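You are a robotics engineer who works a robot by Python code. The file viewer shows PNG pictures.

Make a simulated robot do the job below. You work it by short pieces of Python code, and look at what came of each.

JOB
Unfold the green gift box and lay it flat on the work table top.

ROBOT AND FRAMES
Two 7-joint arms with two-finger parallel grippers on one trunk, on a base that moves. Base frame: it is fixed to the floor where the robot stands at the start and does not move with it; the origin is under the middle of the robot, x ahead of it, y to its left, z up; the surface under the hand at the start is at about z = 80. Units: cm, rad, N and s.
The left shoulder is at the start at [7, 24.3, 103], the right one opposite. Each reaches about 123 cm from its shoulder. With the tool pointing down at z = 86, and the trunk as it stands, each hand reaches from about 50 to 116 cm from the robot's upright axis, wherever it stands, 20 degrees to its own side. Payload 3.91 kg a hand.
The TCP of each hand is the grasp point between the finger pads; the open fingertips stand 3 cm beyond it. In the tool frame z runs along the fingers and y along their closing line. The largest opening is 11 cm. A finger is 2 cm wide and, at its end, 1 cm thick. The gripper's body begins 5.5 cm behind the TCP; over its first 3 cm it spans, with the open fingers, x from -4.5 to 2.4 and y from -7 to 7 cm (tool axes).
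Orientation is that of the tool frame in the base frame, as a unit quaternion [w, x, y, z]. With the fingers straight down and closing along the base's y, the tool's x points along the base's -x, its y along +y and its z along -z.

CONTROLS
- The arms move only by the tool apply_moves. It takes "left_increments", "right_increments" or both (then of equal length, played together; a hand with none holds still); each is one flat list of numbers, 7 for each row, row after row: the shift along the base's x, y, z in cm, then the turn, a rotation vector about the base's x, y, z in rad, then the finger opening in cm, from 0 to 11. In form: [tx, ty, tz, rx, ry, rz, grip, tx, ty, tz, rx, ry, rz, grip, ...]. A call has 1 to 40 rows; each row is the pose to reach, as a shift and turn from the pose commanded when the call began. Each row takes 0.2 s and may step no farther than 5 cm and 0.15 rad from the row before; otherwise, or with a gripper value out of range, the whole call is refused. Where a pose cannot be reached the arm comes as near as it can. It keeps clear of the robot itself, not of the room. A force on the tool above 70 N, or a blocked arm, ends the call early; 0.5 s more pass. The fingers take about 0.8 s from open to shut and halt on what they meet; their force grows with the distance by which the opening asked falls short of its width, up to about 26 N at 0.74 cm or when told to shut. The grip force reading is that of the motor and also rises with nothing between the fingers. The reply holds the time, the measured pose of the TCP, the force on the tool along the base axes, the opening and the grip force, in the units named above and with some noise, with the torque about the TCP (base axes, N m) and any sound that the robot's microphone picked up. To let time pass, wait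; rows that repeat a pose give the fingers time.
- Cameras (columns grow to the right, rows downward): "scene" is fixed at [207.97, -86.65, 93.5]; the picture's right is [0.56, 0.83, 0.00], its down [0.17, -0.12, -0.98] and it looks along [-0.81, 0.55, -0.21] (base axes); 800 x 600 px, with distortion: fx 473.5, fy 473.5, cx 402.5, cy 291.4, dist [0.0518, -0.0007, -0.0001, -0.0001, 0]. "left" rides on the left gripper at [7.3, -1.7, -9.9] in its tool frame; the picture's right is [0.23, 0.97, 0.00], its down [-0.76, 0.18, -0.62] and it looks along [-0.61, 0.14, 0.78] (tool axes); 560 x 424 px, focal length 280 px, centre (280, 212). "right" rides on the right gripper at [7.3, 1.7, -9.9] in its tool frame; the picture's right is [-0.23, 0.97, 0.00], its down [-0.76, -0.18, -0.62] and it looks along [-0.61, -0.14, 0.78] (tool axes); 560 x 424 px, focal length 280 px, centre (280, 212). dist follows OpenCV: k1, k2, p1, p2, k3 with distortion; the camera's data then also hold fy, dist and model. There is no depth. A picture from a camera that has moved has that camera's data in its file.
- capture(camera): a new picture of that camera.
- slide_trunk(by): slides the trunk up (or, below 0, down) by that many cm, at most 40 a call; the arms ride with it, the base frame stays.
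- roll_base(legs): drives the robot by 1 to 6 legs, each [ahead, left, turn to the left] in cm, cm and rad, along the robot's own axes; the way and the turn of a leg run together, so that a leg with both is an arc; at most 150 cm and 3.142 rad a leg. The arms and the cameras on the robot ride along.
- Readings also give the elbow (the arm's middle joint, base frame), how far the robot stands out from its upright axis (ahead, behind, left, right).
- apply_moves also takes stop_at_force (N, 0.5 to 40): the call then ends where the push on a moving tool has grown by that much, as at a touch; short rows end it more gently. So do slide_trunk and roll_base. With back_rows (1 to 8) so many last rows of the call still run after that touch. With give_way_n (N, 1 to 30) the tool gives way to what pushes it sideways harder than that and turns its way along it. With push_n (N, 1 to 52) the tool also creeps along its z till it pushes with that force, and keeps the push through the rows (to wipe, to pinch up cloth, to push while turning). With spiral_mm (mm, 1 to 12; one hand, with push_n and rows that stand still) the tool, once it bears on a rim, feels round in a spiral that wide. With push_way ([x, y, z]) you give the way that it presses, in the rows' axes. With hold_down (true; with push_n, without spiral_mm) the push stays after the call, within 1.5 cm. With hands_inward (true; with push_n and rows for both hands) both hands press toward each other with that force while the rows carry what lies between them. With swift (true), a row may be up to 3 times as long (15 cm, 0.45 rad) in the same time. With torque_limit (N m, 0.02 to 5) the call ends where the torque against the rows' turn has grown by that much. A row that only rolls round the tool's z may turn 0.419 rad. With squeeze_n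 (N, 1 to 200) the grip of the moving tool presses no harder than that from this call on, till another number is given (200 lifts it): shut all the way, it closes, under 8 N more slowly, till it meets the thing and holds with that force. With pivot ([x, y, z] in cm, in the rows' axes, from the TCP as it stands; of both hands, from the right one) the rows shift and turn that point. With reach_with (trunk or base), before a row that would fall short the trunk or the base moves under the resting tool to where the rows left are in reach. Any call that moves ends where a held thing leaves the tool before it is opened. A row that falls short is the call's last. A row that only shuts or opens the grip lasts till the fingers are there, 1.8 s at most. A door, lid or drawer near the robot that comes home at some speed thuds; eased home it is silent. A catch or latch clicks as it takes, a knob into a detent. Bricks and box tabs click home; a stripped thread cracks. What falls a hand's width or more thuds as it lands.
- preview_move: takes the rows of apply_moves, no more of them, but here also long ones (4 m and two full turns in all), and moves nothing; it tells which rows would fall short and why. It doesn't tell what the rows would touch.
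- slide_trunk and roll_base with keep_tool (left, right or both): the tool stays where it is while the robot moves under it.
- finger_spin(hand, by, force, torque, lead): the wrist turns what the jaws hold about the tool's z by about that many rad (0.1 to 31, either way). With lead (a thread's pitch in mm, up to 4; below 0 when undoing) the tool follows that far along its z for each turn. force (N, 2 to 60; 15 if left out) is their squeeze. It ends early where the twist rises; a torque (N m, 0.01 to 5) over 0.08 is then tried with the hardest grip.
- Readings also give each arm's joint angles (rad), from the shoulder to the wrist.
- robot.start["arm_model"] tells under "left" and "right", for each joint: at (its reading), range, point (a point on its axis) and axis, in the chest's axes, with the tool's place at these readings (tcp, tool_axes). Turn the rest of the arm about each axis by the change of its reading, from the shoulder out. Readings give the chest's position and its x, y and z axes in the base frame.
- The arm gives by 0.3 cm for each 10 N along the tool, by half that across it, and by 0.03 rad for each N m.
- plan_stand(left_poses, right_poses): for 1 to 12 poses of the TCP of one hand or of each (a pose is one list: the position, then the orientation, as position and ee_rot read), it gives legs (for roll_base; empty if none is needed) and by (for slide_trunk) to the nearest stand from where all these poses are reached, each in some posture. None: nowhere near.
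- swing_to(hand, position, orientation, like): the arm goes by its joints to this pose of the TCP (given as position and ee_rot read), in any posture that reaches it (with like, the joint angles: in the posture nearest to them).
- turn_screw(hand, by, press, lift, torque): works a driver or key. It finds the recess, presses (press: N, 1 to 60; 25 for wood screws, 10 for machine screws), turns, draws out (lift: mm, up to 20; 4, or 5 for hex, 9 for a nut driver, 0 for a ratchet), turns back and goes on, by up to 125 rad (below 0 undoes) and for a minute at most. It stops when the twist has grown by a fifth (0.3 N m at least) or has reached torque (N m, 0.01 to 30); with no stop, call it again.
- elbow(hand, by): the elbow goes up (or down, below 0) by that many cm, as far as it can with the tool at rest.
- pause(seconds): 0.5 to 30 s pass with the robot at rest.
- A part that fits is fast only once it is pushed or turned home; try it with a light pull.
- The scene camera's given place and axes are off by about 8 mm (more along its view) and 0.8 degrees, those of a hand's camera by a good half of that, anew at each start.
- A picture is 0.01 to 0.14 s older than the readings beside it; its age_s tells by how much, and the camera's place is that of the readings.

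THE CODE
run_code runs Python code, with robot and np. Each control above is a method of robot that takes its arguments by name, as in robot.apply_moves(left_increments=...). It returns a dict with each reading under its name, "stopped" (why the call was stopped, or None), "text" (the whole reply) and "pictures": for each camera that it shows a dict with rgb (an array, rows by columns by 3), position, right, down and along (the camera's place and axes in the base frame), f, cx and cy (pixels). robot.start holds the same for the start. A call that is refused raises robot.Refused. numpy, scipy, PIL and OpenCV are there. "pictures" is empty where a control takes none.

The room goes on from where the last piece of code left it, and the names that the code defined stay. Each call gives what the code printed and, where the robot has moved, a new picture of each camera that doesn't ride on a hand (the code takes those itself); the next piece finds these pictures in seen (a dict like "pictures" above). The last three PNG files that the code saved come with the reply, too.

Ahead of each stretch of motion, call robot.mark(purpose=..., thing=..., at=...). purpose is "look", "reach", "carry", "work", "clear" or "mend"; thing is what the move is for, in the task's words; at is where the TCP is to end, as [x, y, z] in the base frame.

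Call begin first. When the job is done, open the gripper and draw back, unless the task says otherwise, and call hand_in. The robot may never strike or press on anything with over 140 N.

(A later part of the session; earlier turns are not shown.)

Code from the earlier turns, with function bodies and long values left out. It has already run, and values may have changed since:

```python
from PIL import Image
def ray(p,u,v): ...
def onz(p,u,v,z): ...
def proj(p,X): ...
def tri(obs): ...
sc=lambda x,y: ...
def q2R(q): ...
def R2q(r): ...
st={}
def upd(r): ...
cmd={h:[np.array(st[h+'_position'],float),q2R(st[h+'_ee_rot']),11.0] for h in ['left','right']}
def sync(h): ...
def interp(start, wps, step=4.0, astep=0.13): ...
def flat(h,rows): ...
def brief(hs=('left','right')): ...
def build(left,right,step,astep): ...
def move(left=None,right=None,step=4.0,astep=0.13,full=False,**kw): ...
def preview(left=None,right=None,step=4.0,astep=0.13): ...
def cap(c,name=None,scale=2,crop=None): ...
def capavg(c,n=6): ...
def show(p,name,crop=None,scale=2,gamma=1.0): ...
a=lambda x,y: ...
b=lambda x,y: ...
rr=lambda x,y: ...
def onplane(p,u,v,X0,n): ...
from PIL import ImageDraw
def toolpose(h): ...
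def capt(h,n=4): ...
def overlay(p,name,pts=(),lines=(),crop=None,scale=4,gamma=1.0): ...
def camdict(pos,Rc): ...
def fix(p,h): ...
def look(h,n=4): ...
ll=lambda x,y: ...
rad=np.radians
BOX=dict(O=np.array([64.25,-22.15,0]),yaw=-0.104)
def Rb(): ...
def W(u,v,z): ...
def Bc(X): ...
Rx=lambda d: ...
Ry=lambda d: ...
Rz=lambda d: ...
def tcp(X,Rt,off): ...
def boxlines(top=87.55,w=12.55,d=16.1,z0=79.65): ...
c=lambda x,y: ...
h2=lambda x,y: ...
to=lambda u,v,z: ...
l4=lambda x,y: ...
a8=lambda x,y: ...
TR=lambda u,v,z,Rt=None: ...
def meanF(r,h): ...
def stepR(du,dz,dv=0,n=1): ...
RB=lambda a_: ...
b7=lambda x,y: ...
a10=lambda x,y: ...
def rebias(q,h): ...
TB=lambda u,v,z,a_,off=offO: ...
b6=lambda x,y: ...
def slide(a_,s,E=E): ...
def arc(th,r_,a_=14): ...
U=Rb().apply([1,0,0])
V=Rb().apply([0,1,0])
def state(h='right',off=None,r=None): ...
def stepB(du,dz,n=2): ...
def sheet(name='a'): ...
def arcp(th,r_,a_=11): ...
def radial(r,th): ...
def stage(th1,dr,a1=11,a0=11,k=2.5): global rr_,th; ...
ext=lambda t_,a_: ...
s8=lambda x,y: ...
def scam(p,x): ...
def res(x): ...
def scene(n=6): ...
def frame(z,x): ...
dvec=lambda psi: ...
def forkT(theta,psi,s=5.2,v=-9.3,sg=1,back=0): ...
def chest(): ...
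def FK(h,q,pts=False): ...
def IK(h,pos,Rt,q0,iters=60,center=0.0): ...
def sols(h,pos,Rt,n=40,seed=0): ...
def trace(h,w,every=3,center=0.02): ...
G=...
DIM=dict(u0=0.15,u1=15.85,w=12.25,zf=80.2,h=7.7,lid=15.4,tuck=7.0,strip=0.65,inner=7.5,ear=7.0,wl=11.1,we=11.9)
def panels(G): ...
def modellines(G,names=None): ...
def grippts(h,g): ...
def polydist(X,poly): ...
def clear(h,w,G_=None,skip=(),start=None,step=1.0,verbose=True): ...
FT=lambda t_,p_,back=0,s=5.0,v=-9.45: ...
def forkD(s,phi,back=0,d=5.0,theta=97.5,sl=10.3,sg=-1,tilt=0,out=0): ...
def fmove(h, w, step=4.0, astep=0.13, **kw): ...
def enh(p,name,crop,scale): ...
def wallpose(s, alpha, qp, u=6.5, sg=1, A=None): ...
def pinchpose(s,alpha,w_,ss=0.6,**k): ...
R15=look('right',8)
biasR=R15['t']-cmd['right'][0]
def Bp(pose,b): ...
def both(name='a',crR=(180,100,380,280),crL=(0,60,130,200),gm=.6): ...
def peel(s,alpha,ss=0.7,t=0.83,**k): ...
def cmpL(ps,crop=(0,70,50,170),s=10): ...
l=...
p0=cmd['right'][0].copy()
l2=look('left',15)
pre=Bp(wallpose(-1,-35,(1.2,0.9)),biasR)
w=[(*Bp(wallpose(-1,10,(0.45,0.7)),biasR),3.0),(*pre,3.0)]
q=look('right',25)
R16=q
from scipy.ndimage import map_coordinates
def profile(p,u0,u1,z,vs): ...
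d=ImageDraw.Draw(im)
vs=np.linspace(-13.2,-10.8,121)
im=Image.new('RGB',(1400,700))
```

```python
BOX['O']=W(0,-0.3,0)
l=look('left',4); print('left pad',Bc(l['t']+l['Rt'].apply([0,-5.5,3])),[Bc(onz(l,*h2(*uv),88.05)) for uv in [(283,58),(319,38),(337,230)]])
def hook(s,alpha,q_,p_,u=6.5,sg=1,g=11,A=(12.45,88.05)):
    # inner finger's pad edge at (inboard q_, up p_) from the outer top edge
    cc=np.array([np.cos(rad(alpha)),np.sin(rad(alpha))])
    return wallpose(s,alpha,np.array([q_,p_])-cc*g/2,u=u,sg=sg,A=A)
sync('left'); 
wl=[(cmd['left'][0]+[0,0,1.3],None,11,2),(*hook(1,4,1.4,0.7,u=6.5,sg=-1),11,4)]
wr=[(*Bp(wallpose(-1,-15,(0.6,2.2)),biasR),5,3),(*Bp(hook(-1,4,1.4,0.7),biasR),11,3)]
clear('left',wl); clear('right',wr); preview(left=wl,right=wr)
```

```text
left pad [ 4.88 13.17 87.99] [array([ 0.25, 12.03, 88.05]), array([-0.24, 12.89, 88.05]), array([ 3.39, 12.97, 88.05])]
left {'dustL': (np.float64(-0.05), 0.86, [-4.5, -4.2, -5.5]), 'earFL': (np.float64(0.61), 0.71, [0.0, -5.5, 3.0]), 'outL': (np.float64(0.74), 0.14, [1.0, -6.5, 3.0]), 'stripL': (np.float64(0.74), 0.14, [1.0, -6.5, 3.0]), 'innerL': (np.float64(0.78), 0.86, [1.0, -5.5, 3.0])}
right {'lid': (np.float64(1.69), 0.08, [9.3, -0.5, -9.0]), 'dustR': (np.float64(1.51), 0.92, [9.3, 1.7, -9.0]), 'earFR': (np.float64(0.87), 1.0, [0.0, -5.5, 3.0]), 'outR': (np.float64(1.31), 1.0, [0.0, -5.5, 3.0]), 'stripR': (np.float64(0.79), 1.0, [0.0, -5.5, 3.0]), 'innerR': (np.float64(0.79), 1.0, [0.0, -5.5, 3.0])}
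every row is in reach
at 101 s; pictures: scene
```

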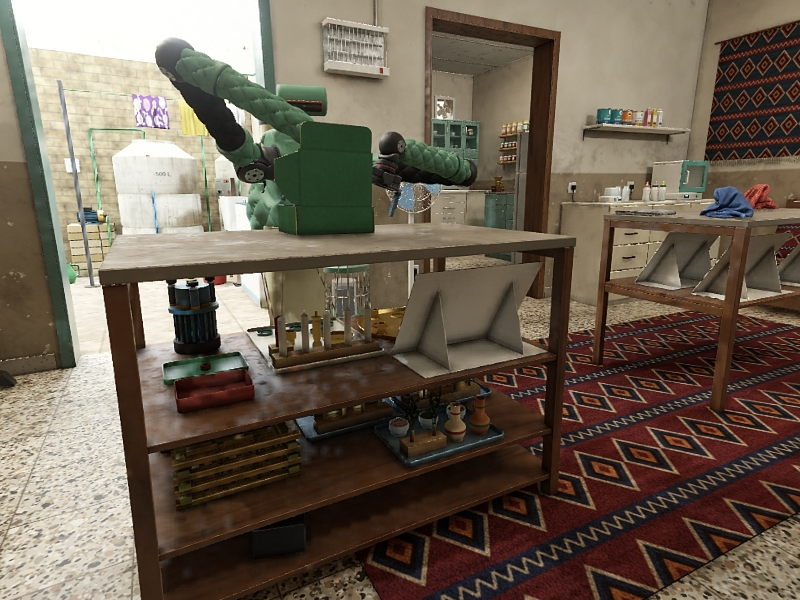

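```python
AL=(12.95,88.05); AR=(12.53,88.05)
biasL=l['t']-np.array(st['left_position']); print(biasL)
hl=lambda q_,p_,a_=4:Bp(hook(1,a_,q_,p_,u=5,sg=-1,A=AL),biasL)
hr=lambda q_,p_,a_=4:Bp(hook(-1,a_,q_,p_,u=5,A=AR),biasR)
wl=[(cmd['left'][0]+[0,0,1.2],None,11,2),(*hl(1.45,0.7),11,4),(*hl(1.4,-1.1),11,3)]
wr=[(*Bp(wallpose(-1,-15,(0.6,2.2),u=5.7),biasR),5,3),(*hr(1.45,0.7),11,3),(*hr(1.4,-1.1),11,3)]
clear('left',wl); clear('right',wr)
robot.mark(purpose='reach',thing='inside top edges of both side walls of the green gift box',at=list(map(float,wr[-1][0])))
move(left=wl,right=wr)
q=look('right',8); l=look('left',8); Q0,L0=q,l
show(q,'right',None,2,.6); show(l,'left',None,2,.6)
```

```text
[-0.1  -0.07  0.17]
left {'dustL': (np.float64(0.74), 1.0, [-4.5, -4.2, -5.5]), 'earFL': (np.float64(0.05), 1.0, [1.0, -5.5, 2.0]), 'outL': (np.float64(0.4), 1.0, [-1.0, -5.5, 2.0]), 'stripL': (np.float64(-0.13), 0.9, [-1.0, -5.5, 2.5]), 'innerL': (np.float64(-0.14), 0.9, [-1.0, -5.5, 3.0])}
right {'lid': (np.float64(1.82), 0.06, [9.3, -0.5, -9.0]), 'earFR': (np.float64(0.61), 1.0, [1.0, -5.5, 1.5]), 'outR': (np.float64(0.98), 1.0, [1.0, -5.5, 2.0]), 'stripR': (np.float64(0.34), 1.0, [1.0, -5.5, 2.0]), 'innerR': (np.float64(0.33), 1.0, [1.0, -5.5, 2.0])}
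t 103.7 rows 9
left pos [71.02, -5.66, 90.3] q [-0.001, 0.024, 0.999, -0.046] F [-8.1, 10.3, 47.6] T [-2.57, -0.1, -0.23] w 10.91 ff 0.1
right pos [69.42, -39.69, 89.51] q [-0.033, 0.999, -0.023, 0.003] F [-0.2, 0.2, 0.2] T [0.01, -0.01, -0.04] w 11.02 ff 0.1
  >> left joints allow a turn about the tool's z of: [1.047, -4.712]
  >> right joints allow a turn about the tool's z of: [2.618, -3.665]
at 104 s; pictures: scene, right.png, left.png
```

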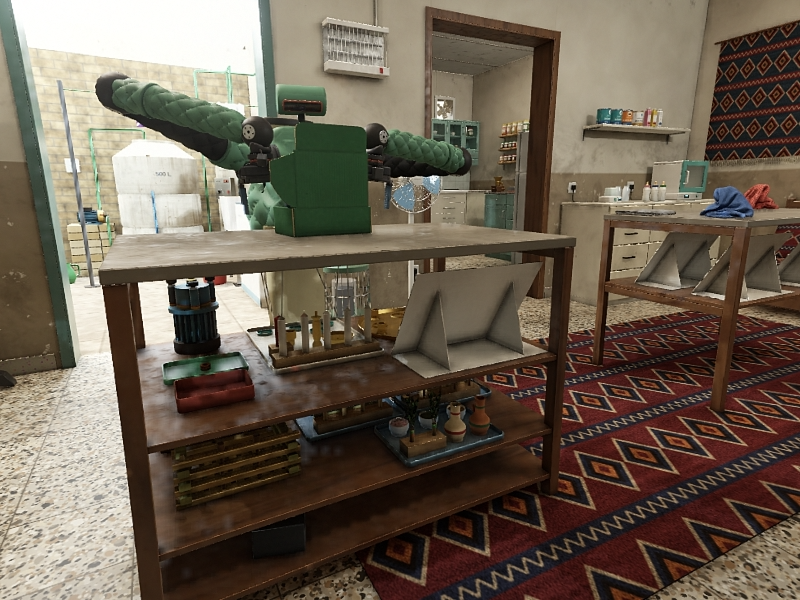

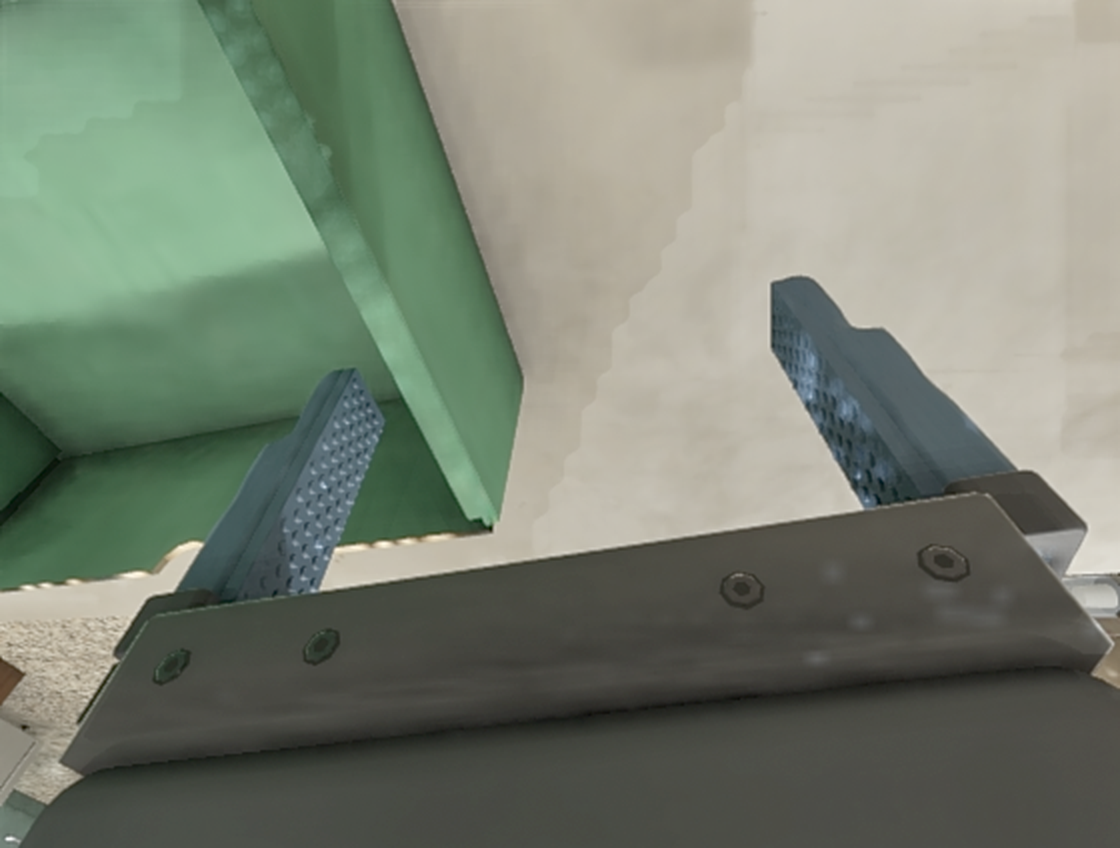

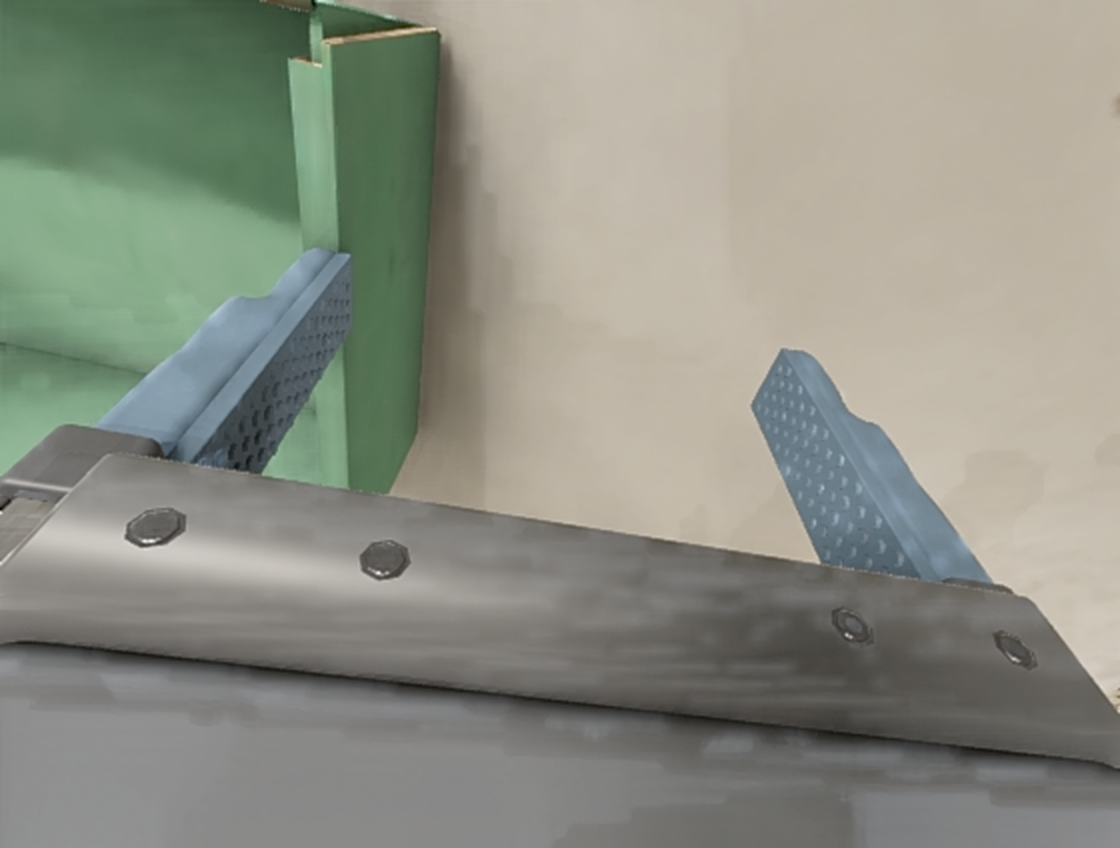

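```python
robot.mark(purpose='mend',thing='left rim of the green gift box: take the pressure off',at=list(map(float,np.array(st['left_position'])+[0,0,1.0])))
r=move(left=[(cmd['left'][0]+[0,0,2.7],None,11,2),(None,None,None,1)])
print('assumed',cmd['left'][0],(cmd['left'][1]*q2R(st['left_ee_rot']).inv()).as_rotvec()); sync('left')
q=look('right',8); l=look('left',8)
show(q,'right',None,2,.6); show(l,'left',None,2,.6)
```

```text
t 104.8 rows 3
left pos [71.12, -6.02, 91.04] q [-0.006, 0.022, 1.0, -0.009] F [0.9, -0.9, 1.6] T [-0.16, -0.04, 0.05] w 11.02 ff 0.2
  >> left joints allow a turn about the tool's z of: [1.047, -5.236]
assumed [71.16 -5.72 92.09] [-0.05 -0.01 -0.  ]
at 105 s; pictures: scene, right.png, left.png
```

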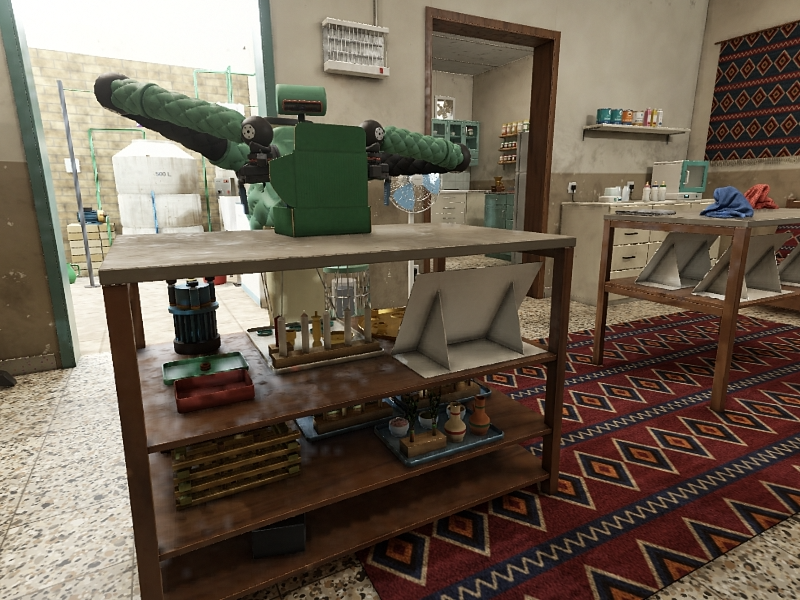

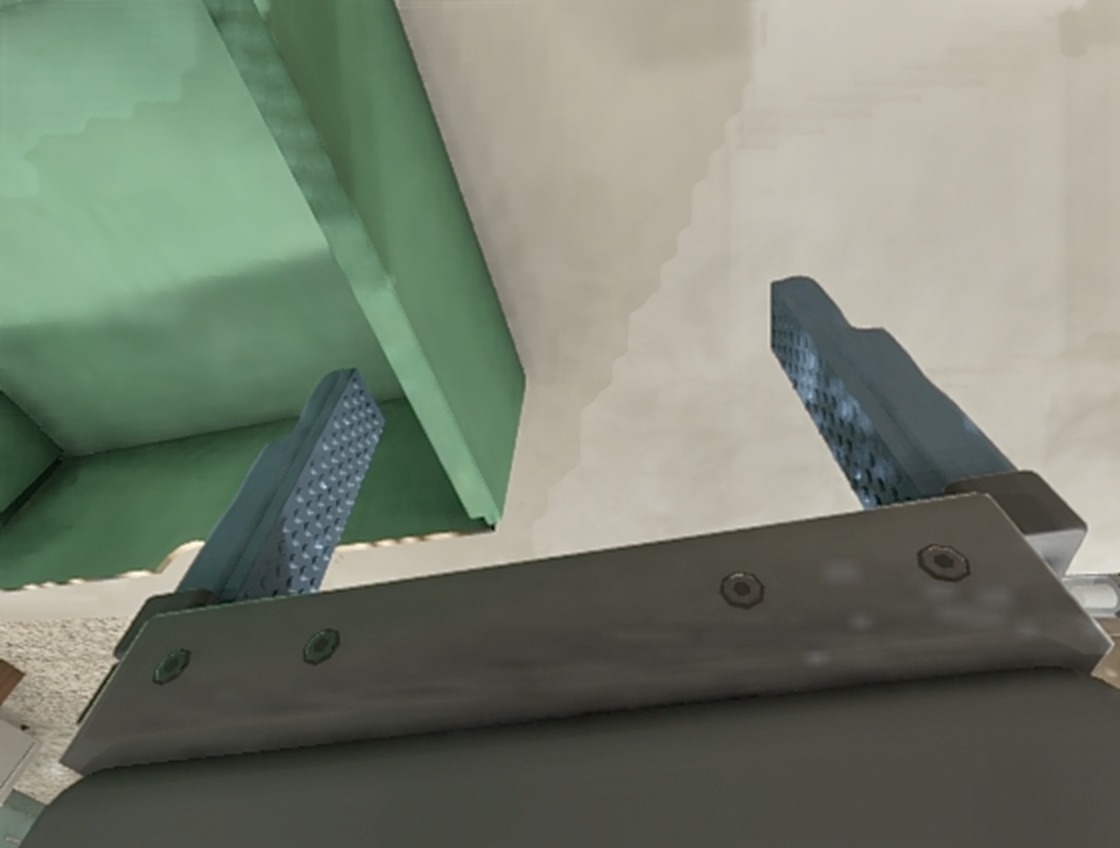

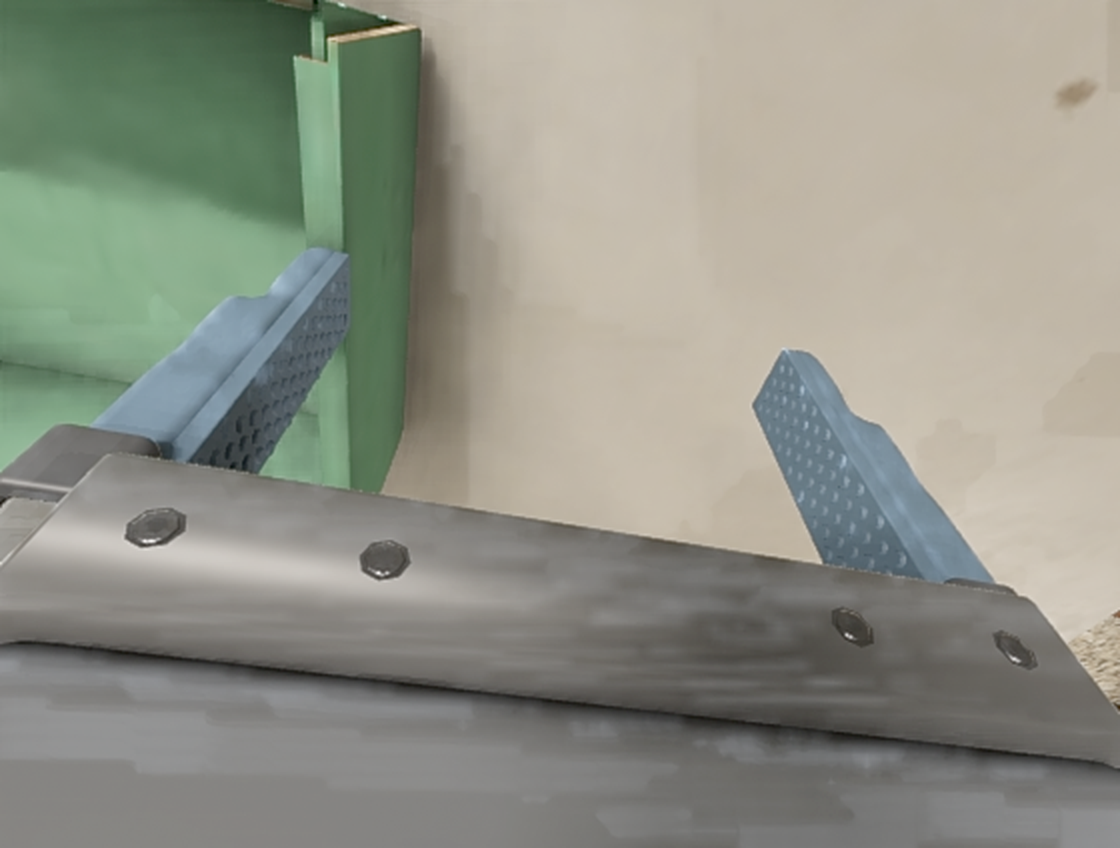

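```python
import inspect
print(BOX, AR, AL, biasR, biasL, DIM, G)
q=look('right',3); l=look('left',3); s=scene(3)
show(q,'q.png',None,2,1.0); show(l,'l.png',None,2,1.0); show(s,'s.png',(250,180,560,380),4,1.0)
```

```text
{'O': array([ 65.23, -22.78,   0.  ]), 'yaw': -0.048} (12.53, 88.05) (12.95, 88.05) [-0.04 -0.08  0.15] [-0.1  -0.07  0.17] {'u0': 0.15, 'u1': 15.85, 'w': 12.25, 'zf': 80.2, 'h': 7.7, 'lid': 15.7, 'tuck': 7.0, 'strip': 0.65, 'inner': 7.5, 'ear': 7.0, 'wl': 11.15, 'we': 11.9, 'dustpoly': [(0.5, 0), (6.3, 7.2), (12.6, 7.2), (14.8, 0)]} {'back': 85, 'lid': -1, 'tuck': -2, 'dustL': 70, 'dustR': 3, 'front': 85, 'earFL': 90, 'earFR': 90, 'earBL': 90, 'earBR': 90, 'outL': 90, 'outR': 90, 's1L': 90, 's1R': 90, 's2L': 90, 's2R': 90}
at 105 s; pictures: q.png.png, l.png.png, s.png.png
```

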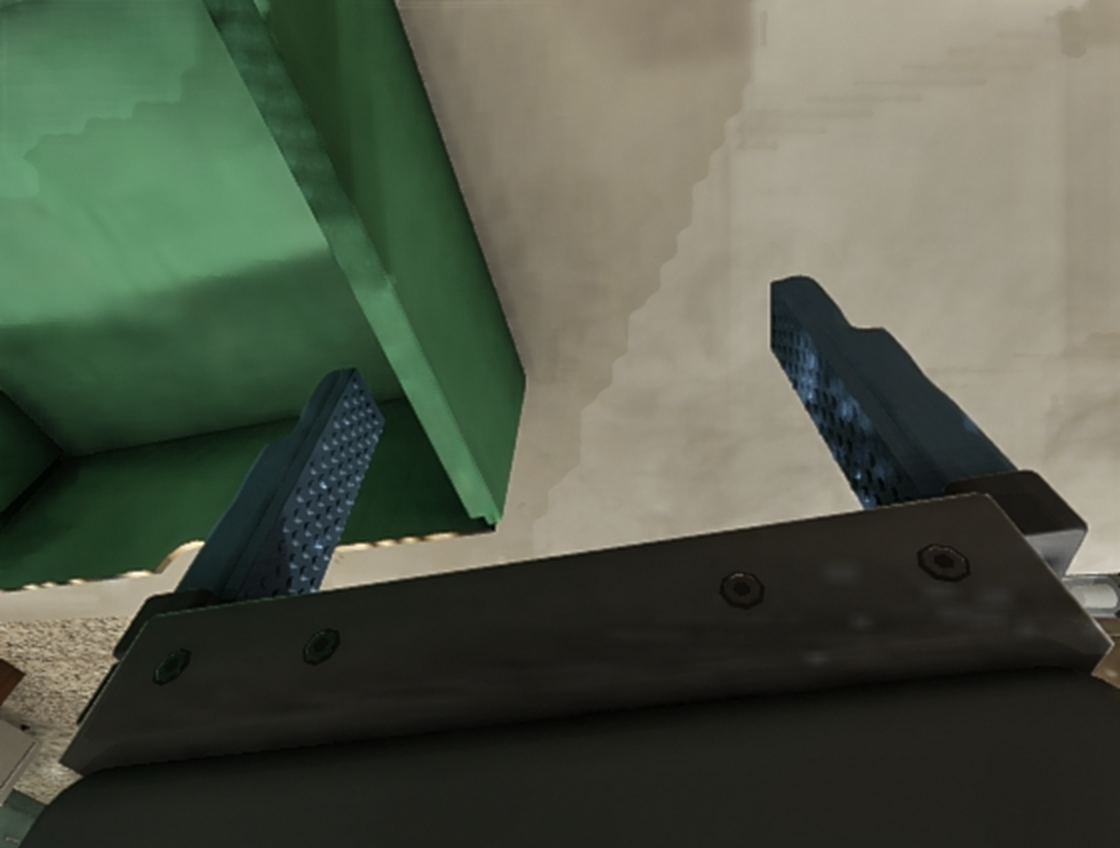

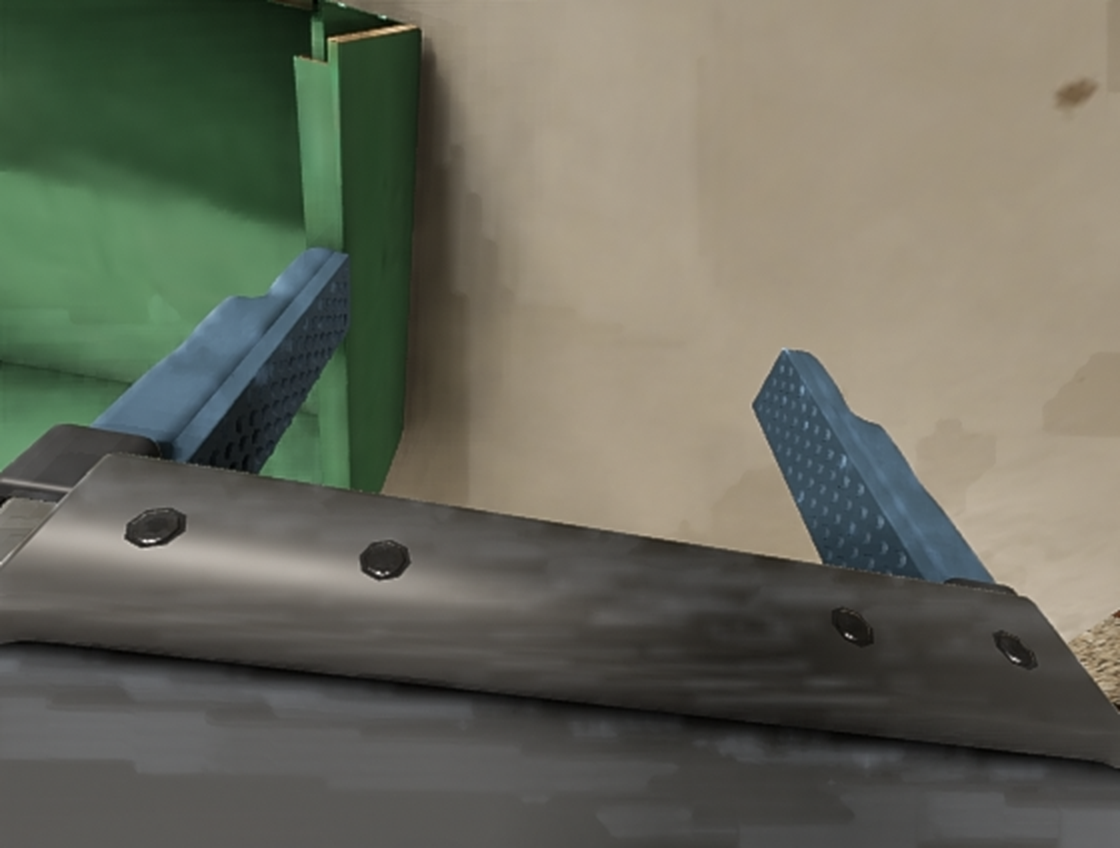

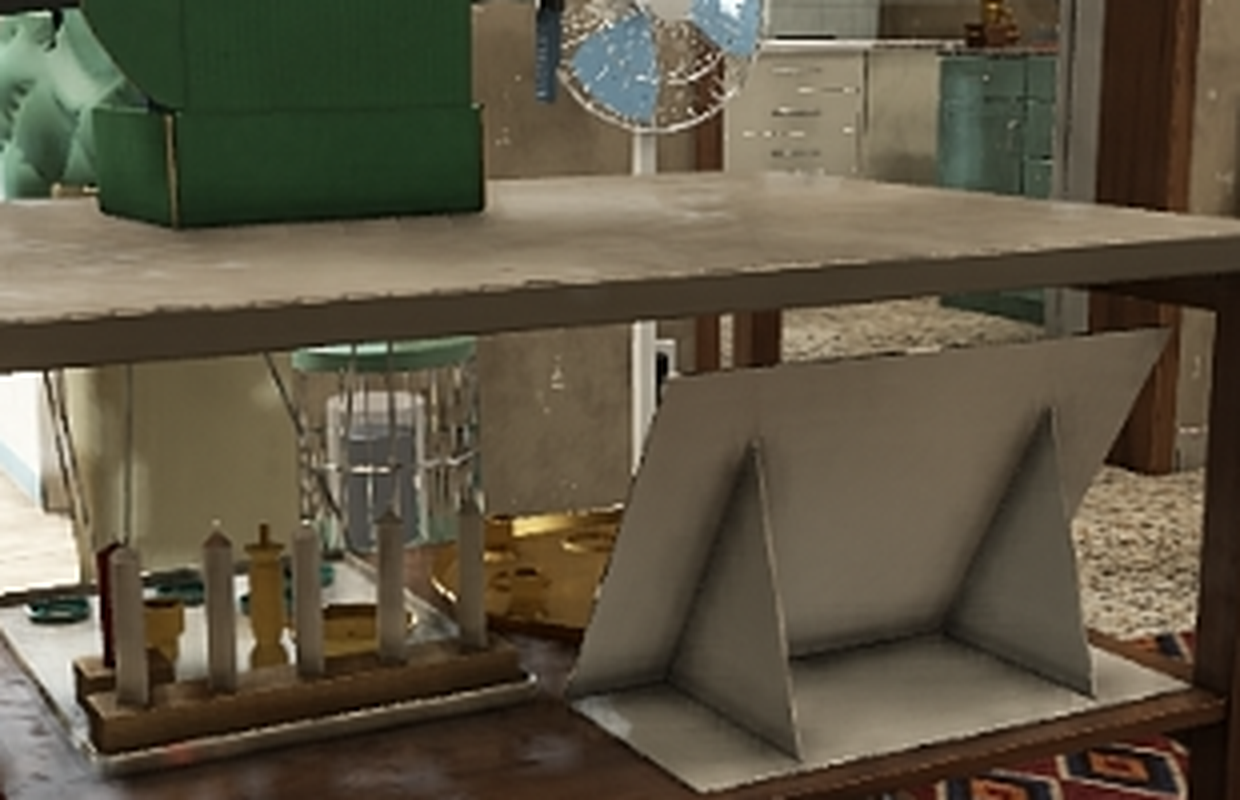

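```python
for px in [(205,0),(472,518),(497,525),(250,0)]:
    print('R',px,np.round(Bc(onz(q,*h2(*px),88.05)),2))
for px in [(525,375),(398,0)]:
    print('R bottom',px,np.round(Bc(onz(q,*h2(*px),80.1)),2))
for px in [(294,57),(338,40),(343,245),(352,487),(306,245),(320,483)]:
    print('L',px,np.round(Bc(onz(l,*h2(*px),88.05)),2))
for px in [(421,29),(404,430)]:
    print('L bottom',px,np.round(Bc(onz(l,*h2(*px),80.1)),2))
enh(l,'l',(110,0,230,90),10)
show(s,'s',(200,60,460,260),5,0.8)
```

```text
R (205, 0) [ 13.97 -12.66  88.05]
R (472, 518) [  0.72 -12.97  88.05]
R (497, 525) [  0.29 -13.66  88.05]
R (250, 0) [ 13.79 -13.43  88.05]
R bottom (525, 375) [  0.6  -13.68  80.1 ]
R bottom (398, 0) [ 13.52 -13.49  80.1 ]
L (294, 57) [ 0.34 10.37 88.05]
L (338, 40) [-0.13 11.21 88.05]
L (343, 245) [ 3.9  11.29 88.05]
L (352, 487) [11.87 11.56 88.05]
L (306, 245) [ 4.1  10.45 88.05]
L (320, 483) [11.94 10.56 88.05]
L bottom (421, 29) [ 0.06 11.09 80.1 ]
L bottom (404, 430) [15.94 11.58 80.1 ]
at 105 s; pictures: l.png, s.png
```

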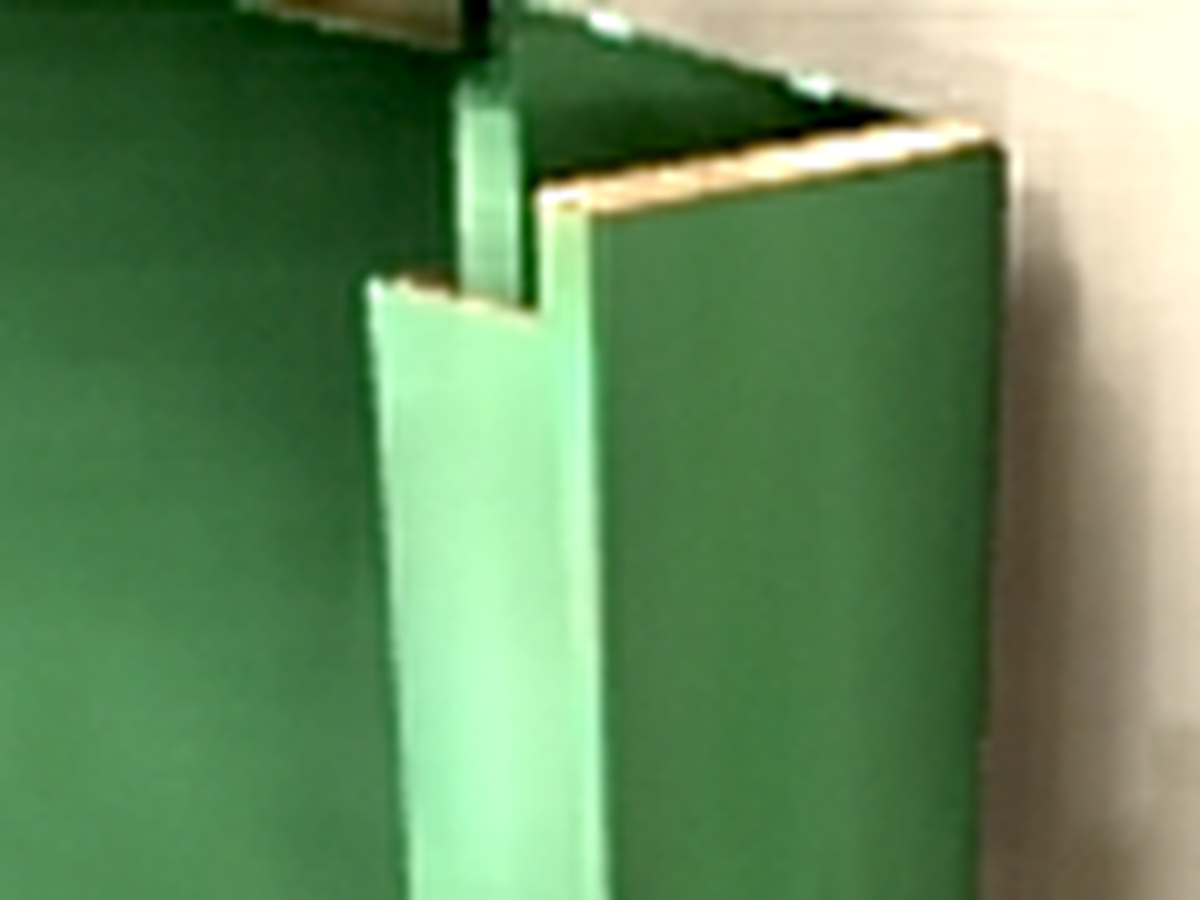

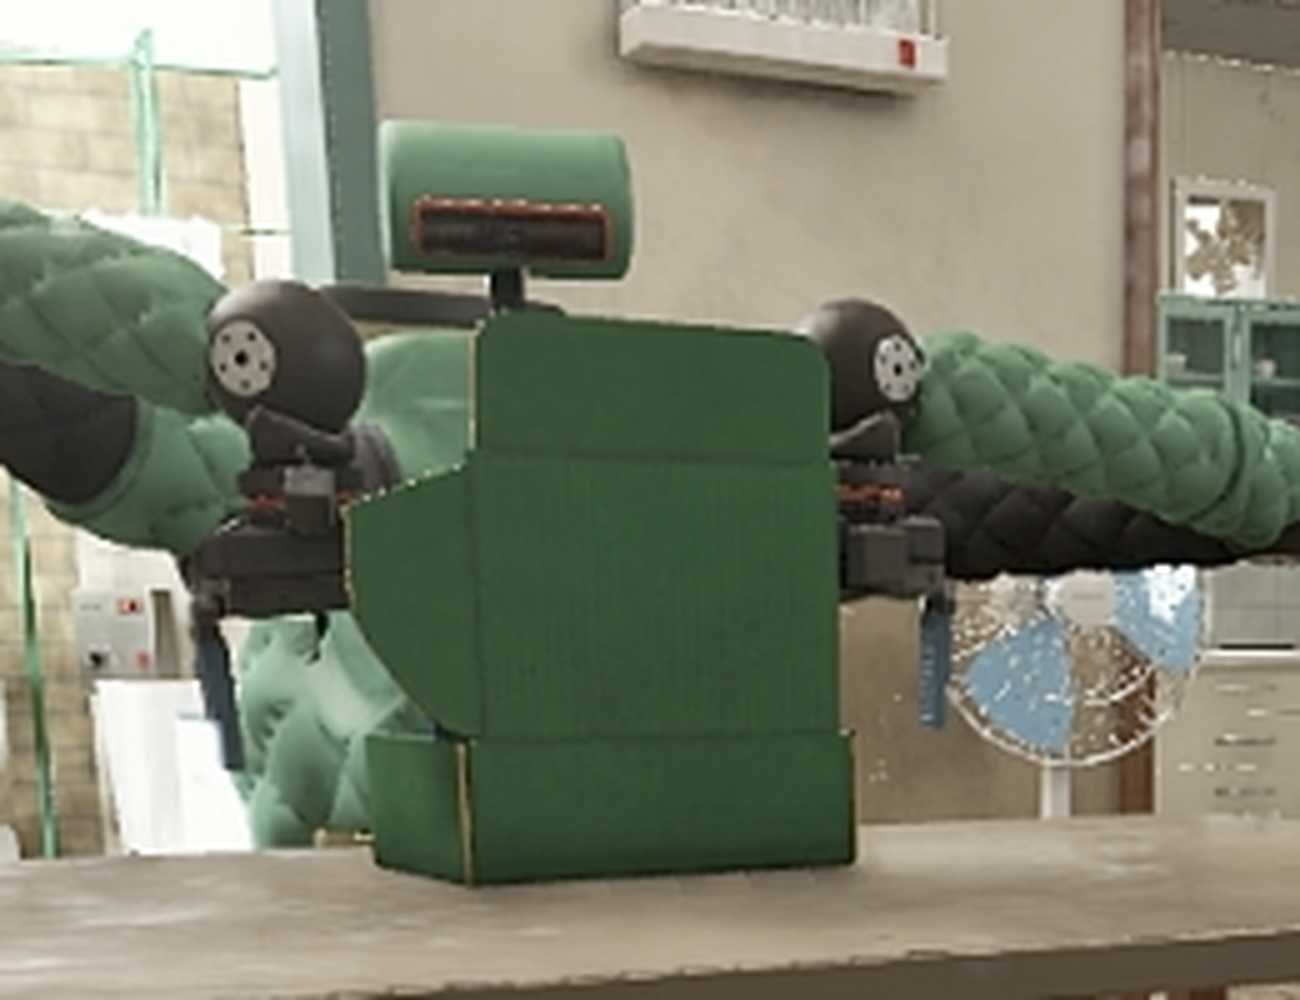

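```python
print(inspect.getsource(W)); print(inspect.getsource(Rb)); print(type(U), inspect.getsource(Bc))
O_new=W(0.1,-1.24,0); BOX['O']=np.array([O_new[0],O_new[1],0.]); BOX['yaw']=-0.048+0.023
AR=(12.45,88.05); AL=(12.45,88.05)
print(BOX)
for px in [(205,0),(472,518),(497,525),(250,0)]:
    print('R',px,np.round(Bc(onz(q,*h2(*px),88.05)),2))
for px in [(294,57),(338,40),(343,245),(352,487),(306,245),(320,483)]:
    print('L',px,np.round(Bc(onz(l,*h2(*px),88.05)),2))
print(cmd['left'][0],cmd['right'][0]); print(hl(1.3,1.0)[0],hl(1.3,-1.0)[0],hr(1.1,-1.0)[0])
```

```text
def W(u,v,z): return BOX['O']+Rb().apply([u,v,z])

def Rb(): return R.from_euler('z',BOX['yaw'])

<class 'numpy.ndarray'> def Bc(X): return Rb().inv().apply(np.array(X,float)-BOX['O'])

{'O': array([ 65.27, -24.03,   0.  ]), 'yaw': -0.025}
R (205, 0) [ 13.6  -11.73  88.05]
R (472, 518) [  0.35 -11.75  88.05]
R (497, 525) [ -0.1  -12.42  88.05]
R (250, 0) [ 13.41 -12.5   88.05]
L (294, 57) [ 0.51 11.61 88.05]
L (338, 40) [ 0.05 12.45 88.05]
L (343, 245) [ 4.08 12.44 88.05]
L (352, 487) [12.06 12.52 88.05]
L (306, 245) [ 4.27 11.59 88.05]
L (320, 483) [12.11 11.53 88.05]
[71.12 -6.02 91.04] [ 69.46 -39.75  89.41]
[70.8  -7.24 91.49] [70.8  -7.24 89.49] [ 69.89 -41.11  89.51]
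at 105 s; pictures: none, as the robot has not moved
```

```python
U=Rb().apply([1,0,0]); V=Rb().apply([0,1,0])
robot.mark(purpose='reach',thing='side walls of the green gift box',at=list(hl(1.15,-1.0)[0]))
p0=cmd['left'][0]+[0,0,0.9]
r=move(left=[(p0,None,11,2),(*hl(1.3,0.8),11,2),(*hl(1.25,-1.0),11,3),(None,None,11,2)],
       right=[(*hr(1.25,-1.0),11,7),(None,None,11,2)])
print(meanF(r,'left'),meanF(r,'right'))
q=look('right',3); l=look('left',3)
show(q,'q',None,2,0.8); show(l,'l',None,2,0.8)
```

```text
t 106.6 rows 9
left pos [70.78, -7.09, 89.32] q [0.001, 0.017, 0.999, -0.031] F [0.6, 0.2, 0.4] T [0.01, 0.01, 0.0] w 11.02 ff 0.1
right pos [70.06, -41.07, 89.62] q [-0.03, 0.999, -0.014, 0.001] F [0.3, -1.1, 0.2] T [0.0, -0.01, 0.01] w 11.02 ff 0.0
  >> left_mean force: [-0.03, 0.12, -0.53]
  >> right_mean force: [0.18, 0.43, 0.26]
  >> left joints allow a turn about the tool's z of: [1.222, -4.712]
  >> right joints allow a turn about the tool's z of: [2.618, -3.665]
[-0.03  0.12 -0.53] [0.17 0.43 0.26]
at 107 s; pictures: scene, q.png, l.png
```

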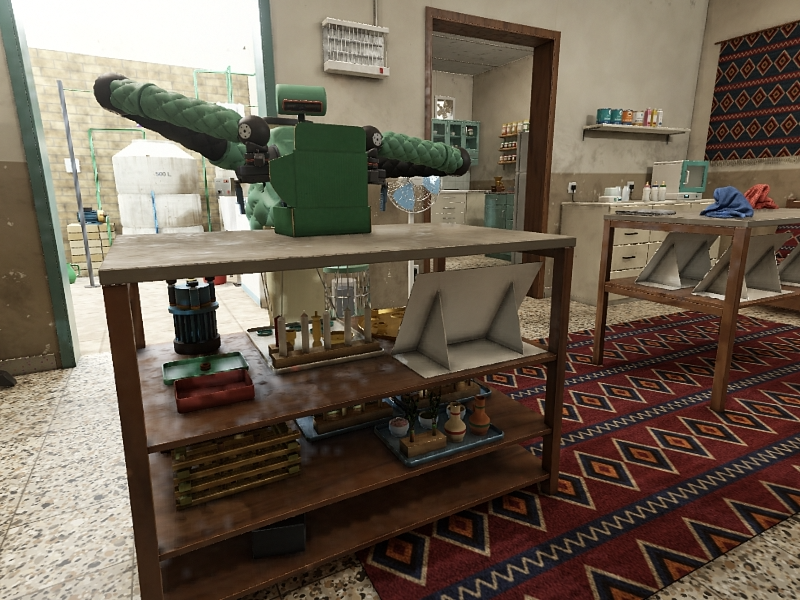

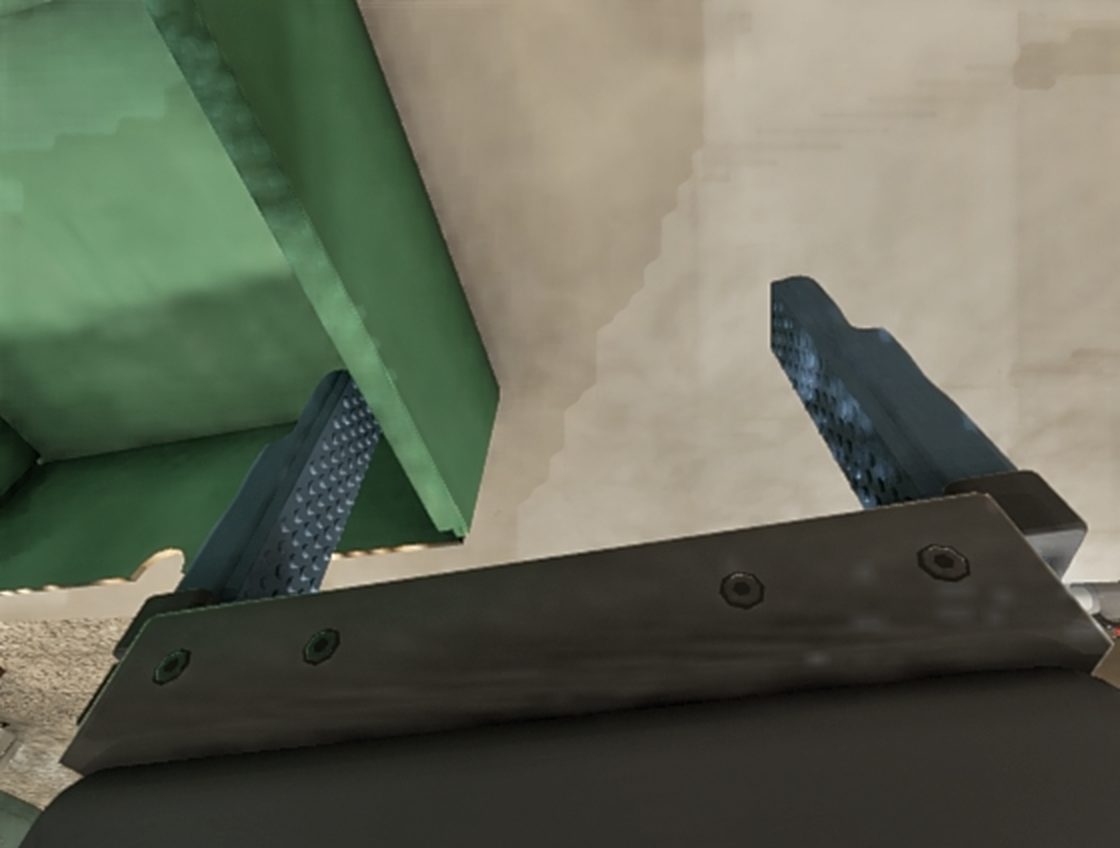

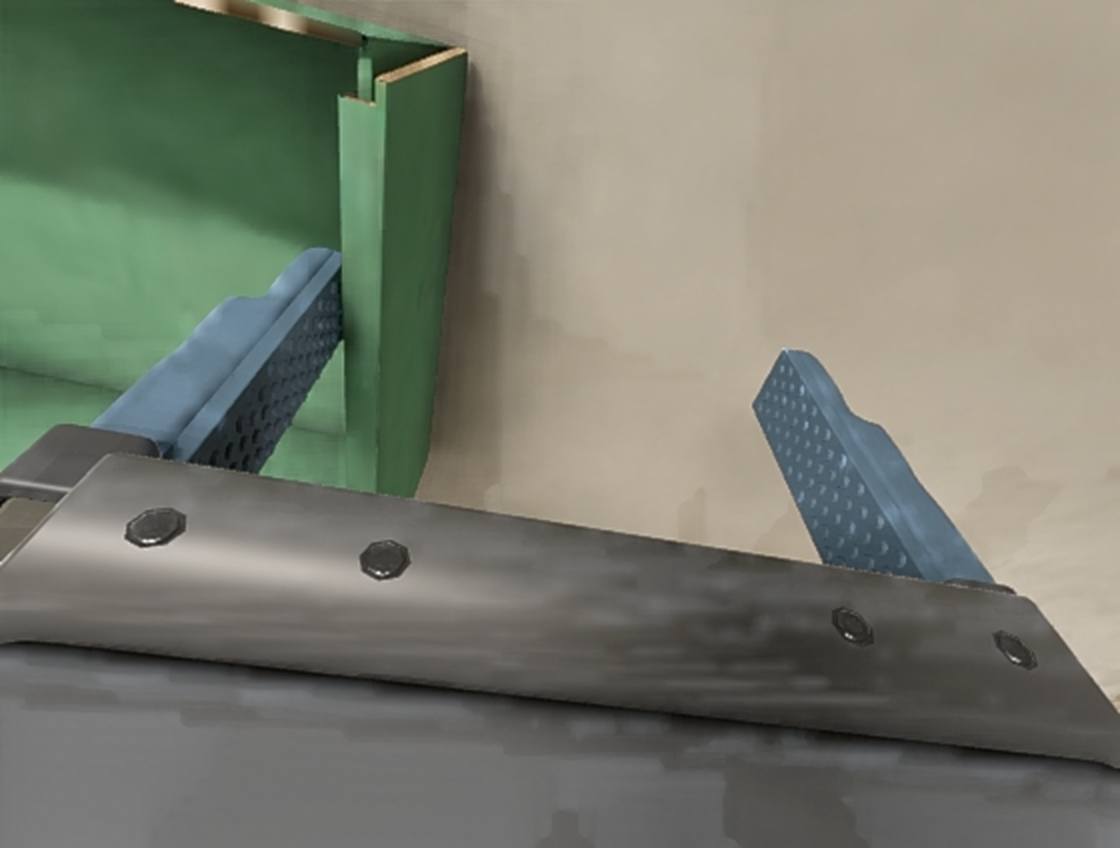

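```python
robot.mark(purpose='work',thing='side walls of the green gift box',at=list(hl(0.4,-1.0)[0]))
r=move(left=[(*hl(0.45,-1.0),11,4),(None,None,11,3)],right=[(*hr(0.45,-1.0),11,4),(None,None,11,3)])
print(meanF(r,'left'),meanF(r,'right'))
print(Bc(r['left_position']),Bc(r['right_position']))
q=look('right',3); l=look('left',3)
show(q,'q',None,2,0.8); show(l,'l',None,2,0.8)
```

```text
t 108.1 rows 7
left pos [70.71, -6.75, 89.35] q [0.0, 0.016, 0.999, -0.037] F [0.1, -19.3, 0.0] T [-0.31, 0.04, 0.08] w 11.03 ff 0.7
right pos [69.9, -41.31, 89.65] q [-0.035, 0.999, -0.012, 0.001] F [1.2, 19.8, -2.0] T [0.27, 0.02, 0.01] w 11.03 ff 0.4
  >> left_mean force: [0.46, -19.25, -0.21]
  >> right_mean force: [0.11, 18.89, -0.58]
  >> left joints allow a turn about the tool's z of: [1.222, -4.712]
  >> right joints allow a turn about the tool's z of: [2.618, -3.665]
[  0.94 -19.23  -0.21] [-0.36 18.89 -0.58]
[ 5.   17.41 89.35] [  5.06 -17.16  89.65]
at 108 s; pictures: scene, q.png, l.png
```

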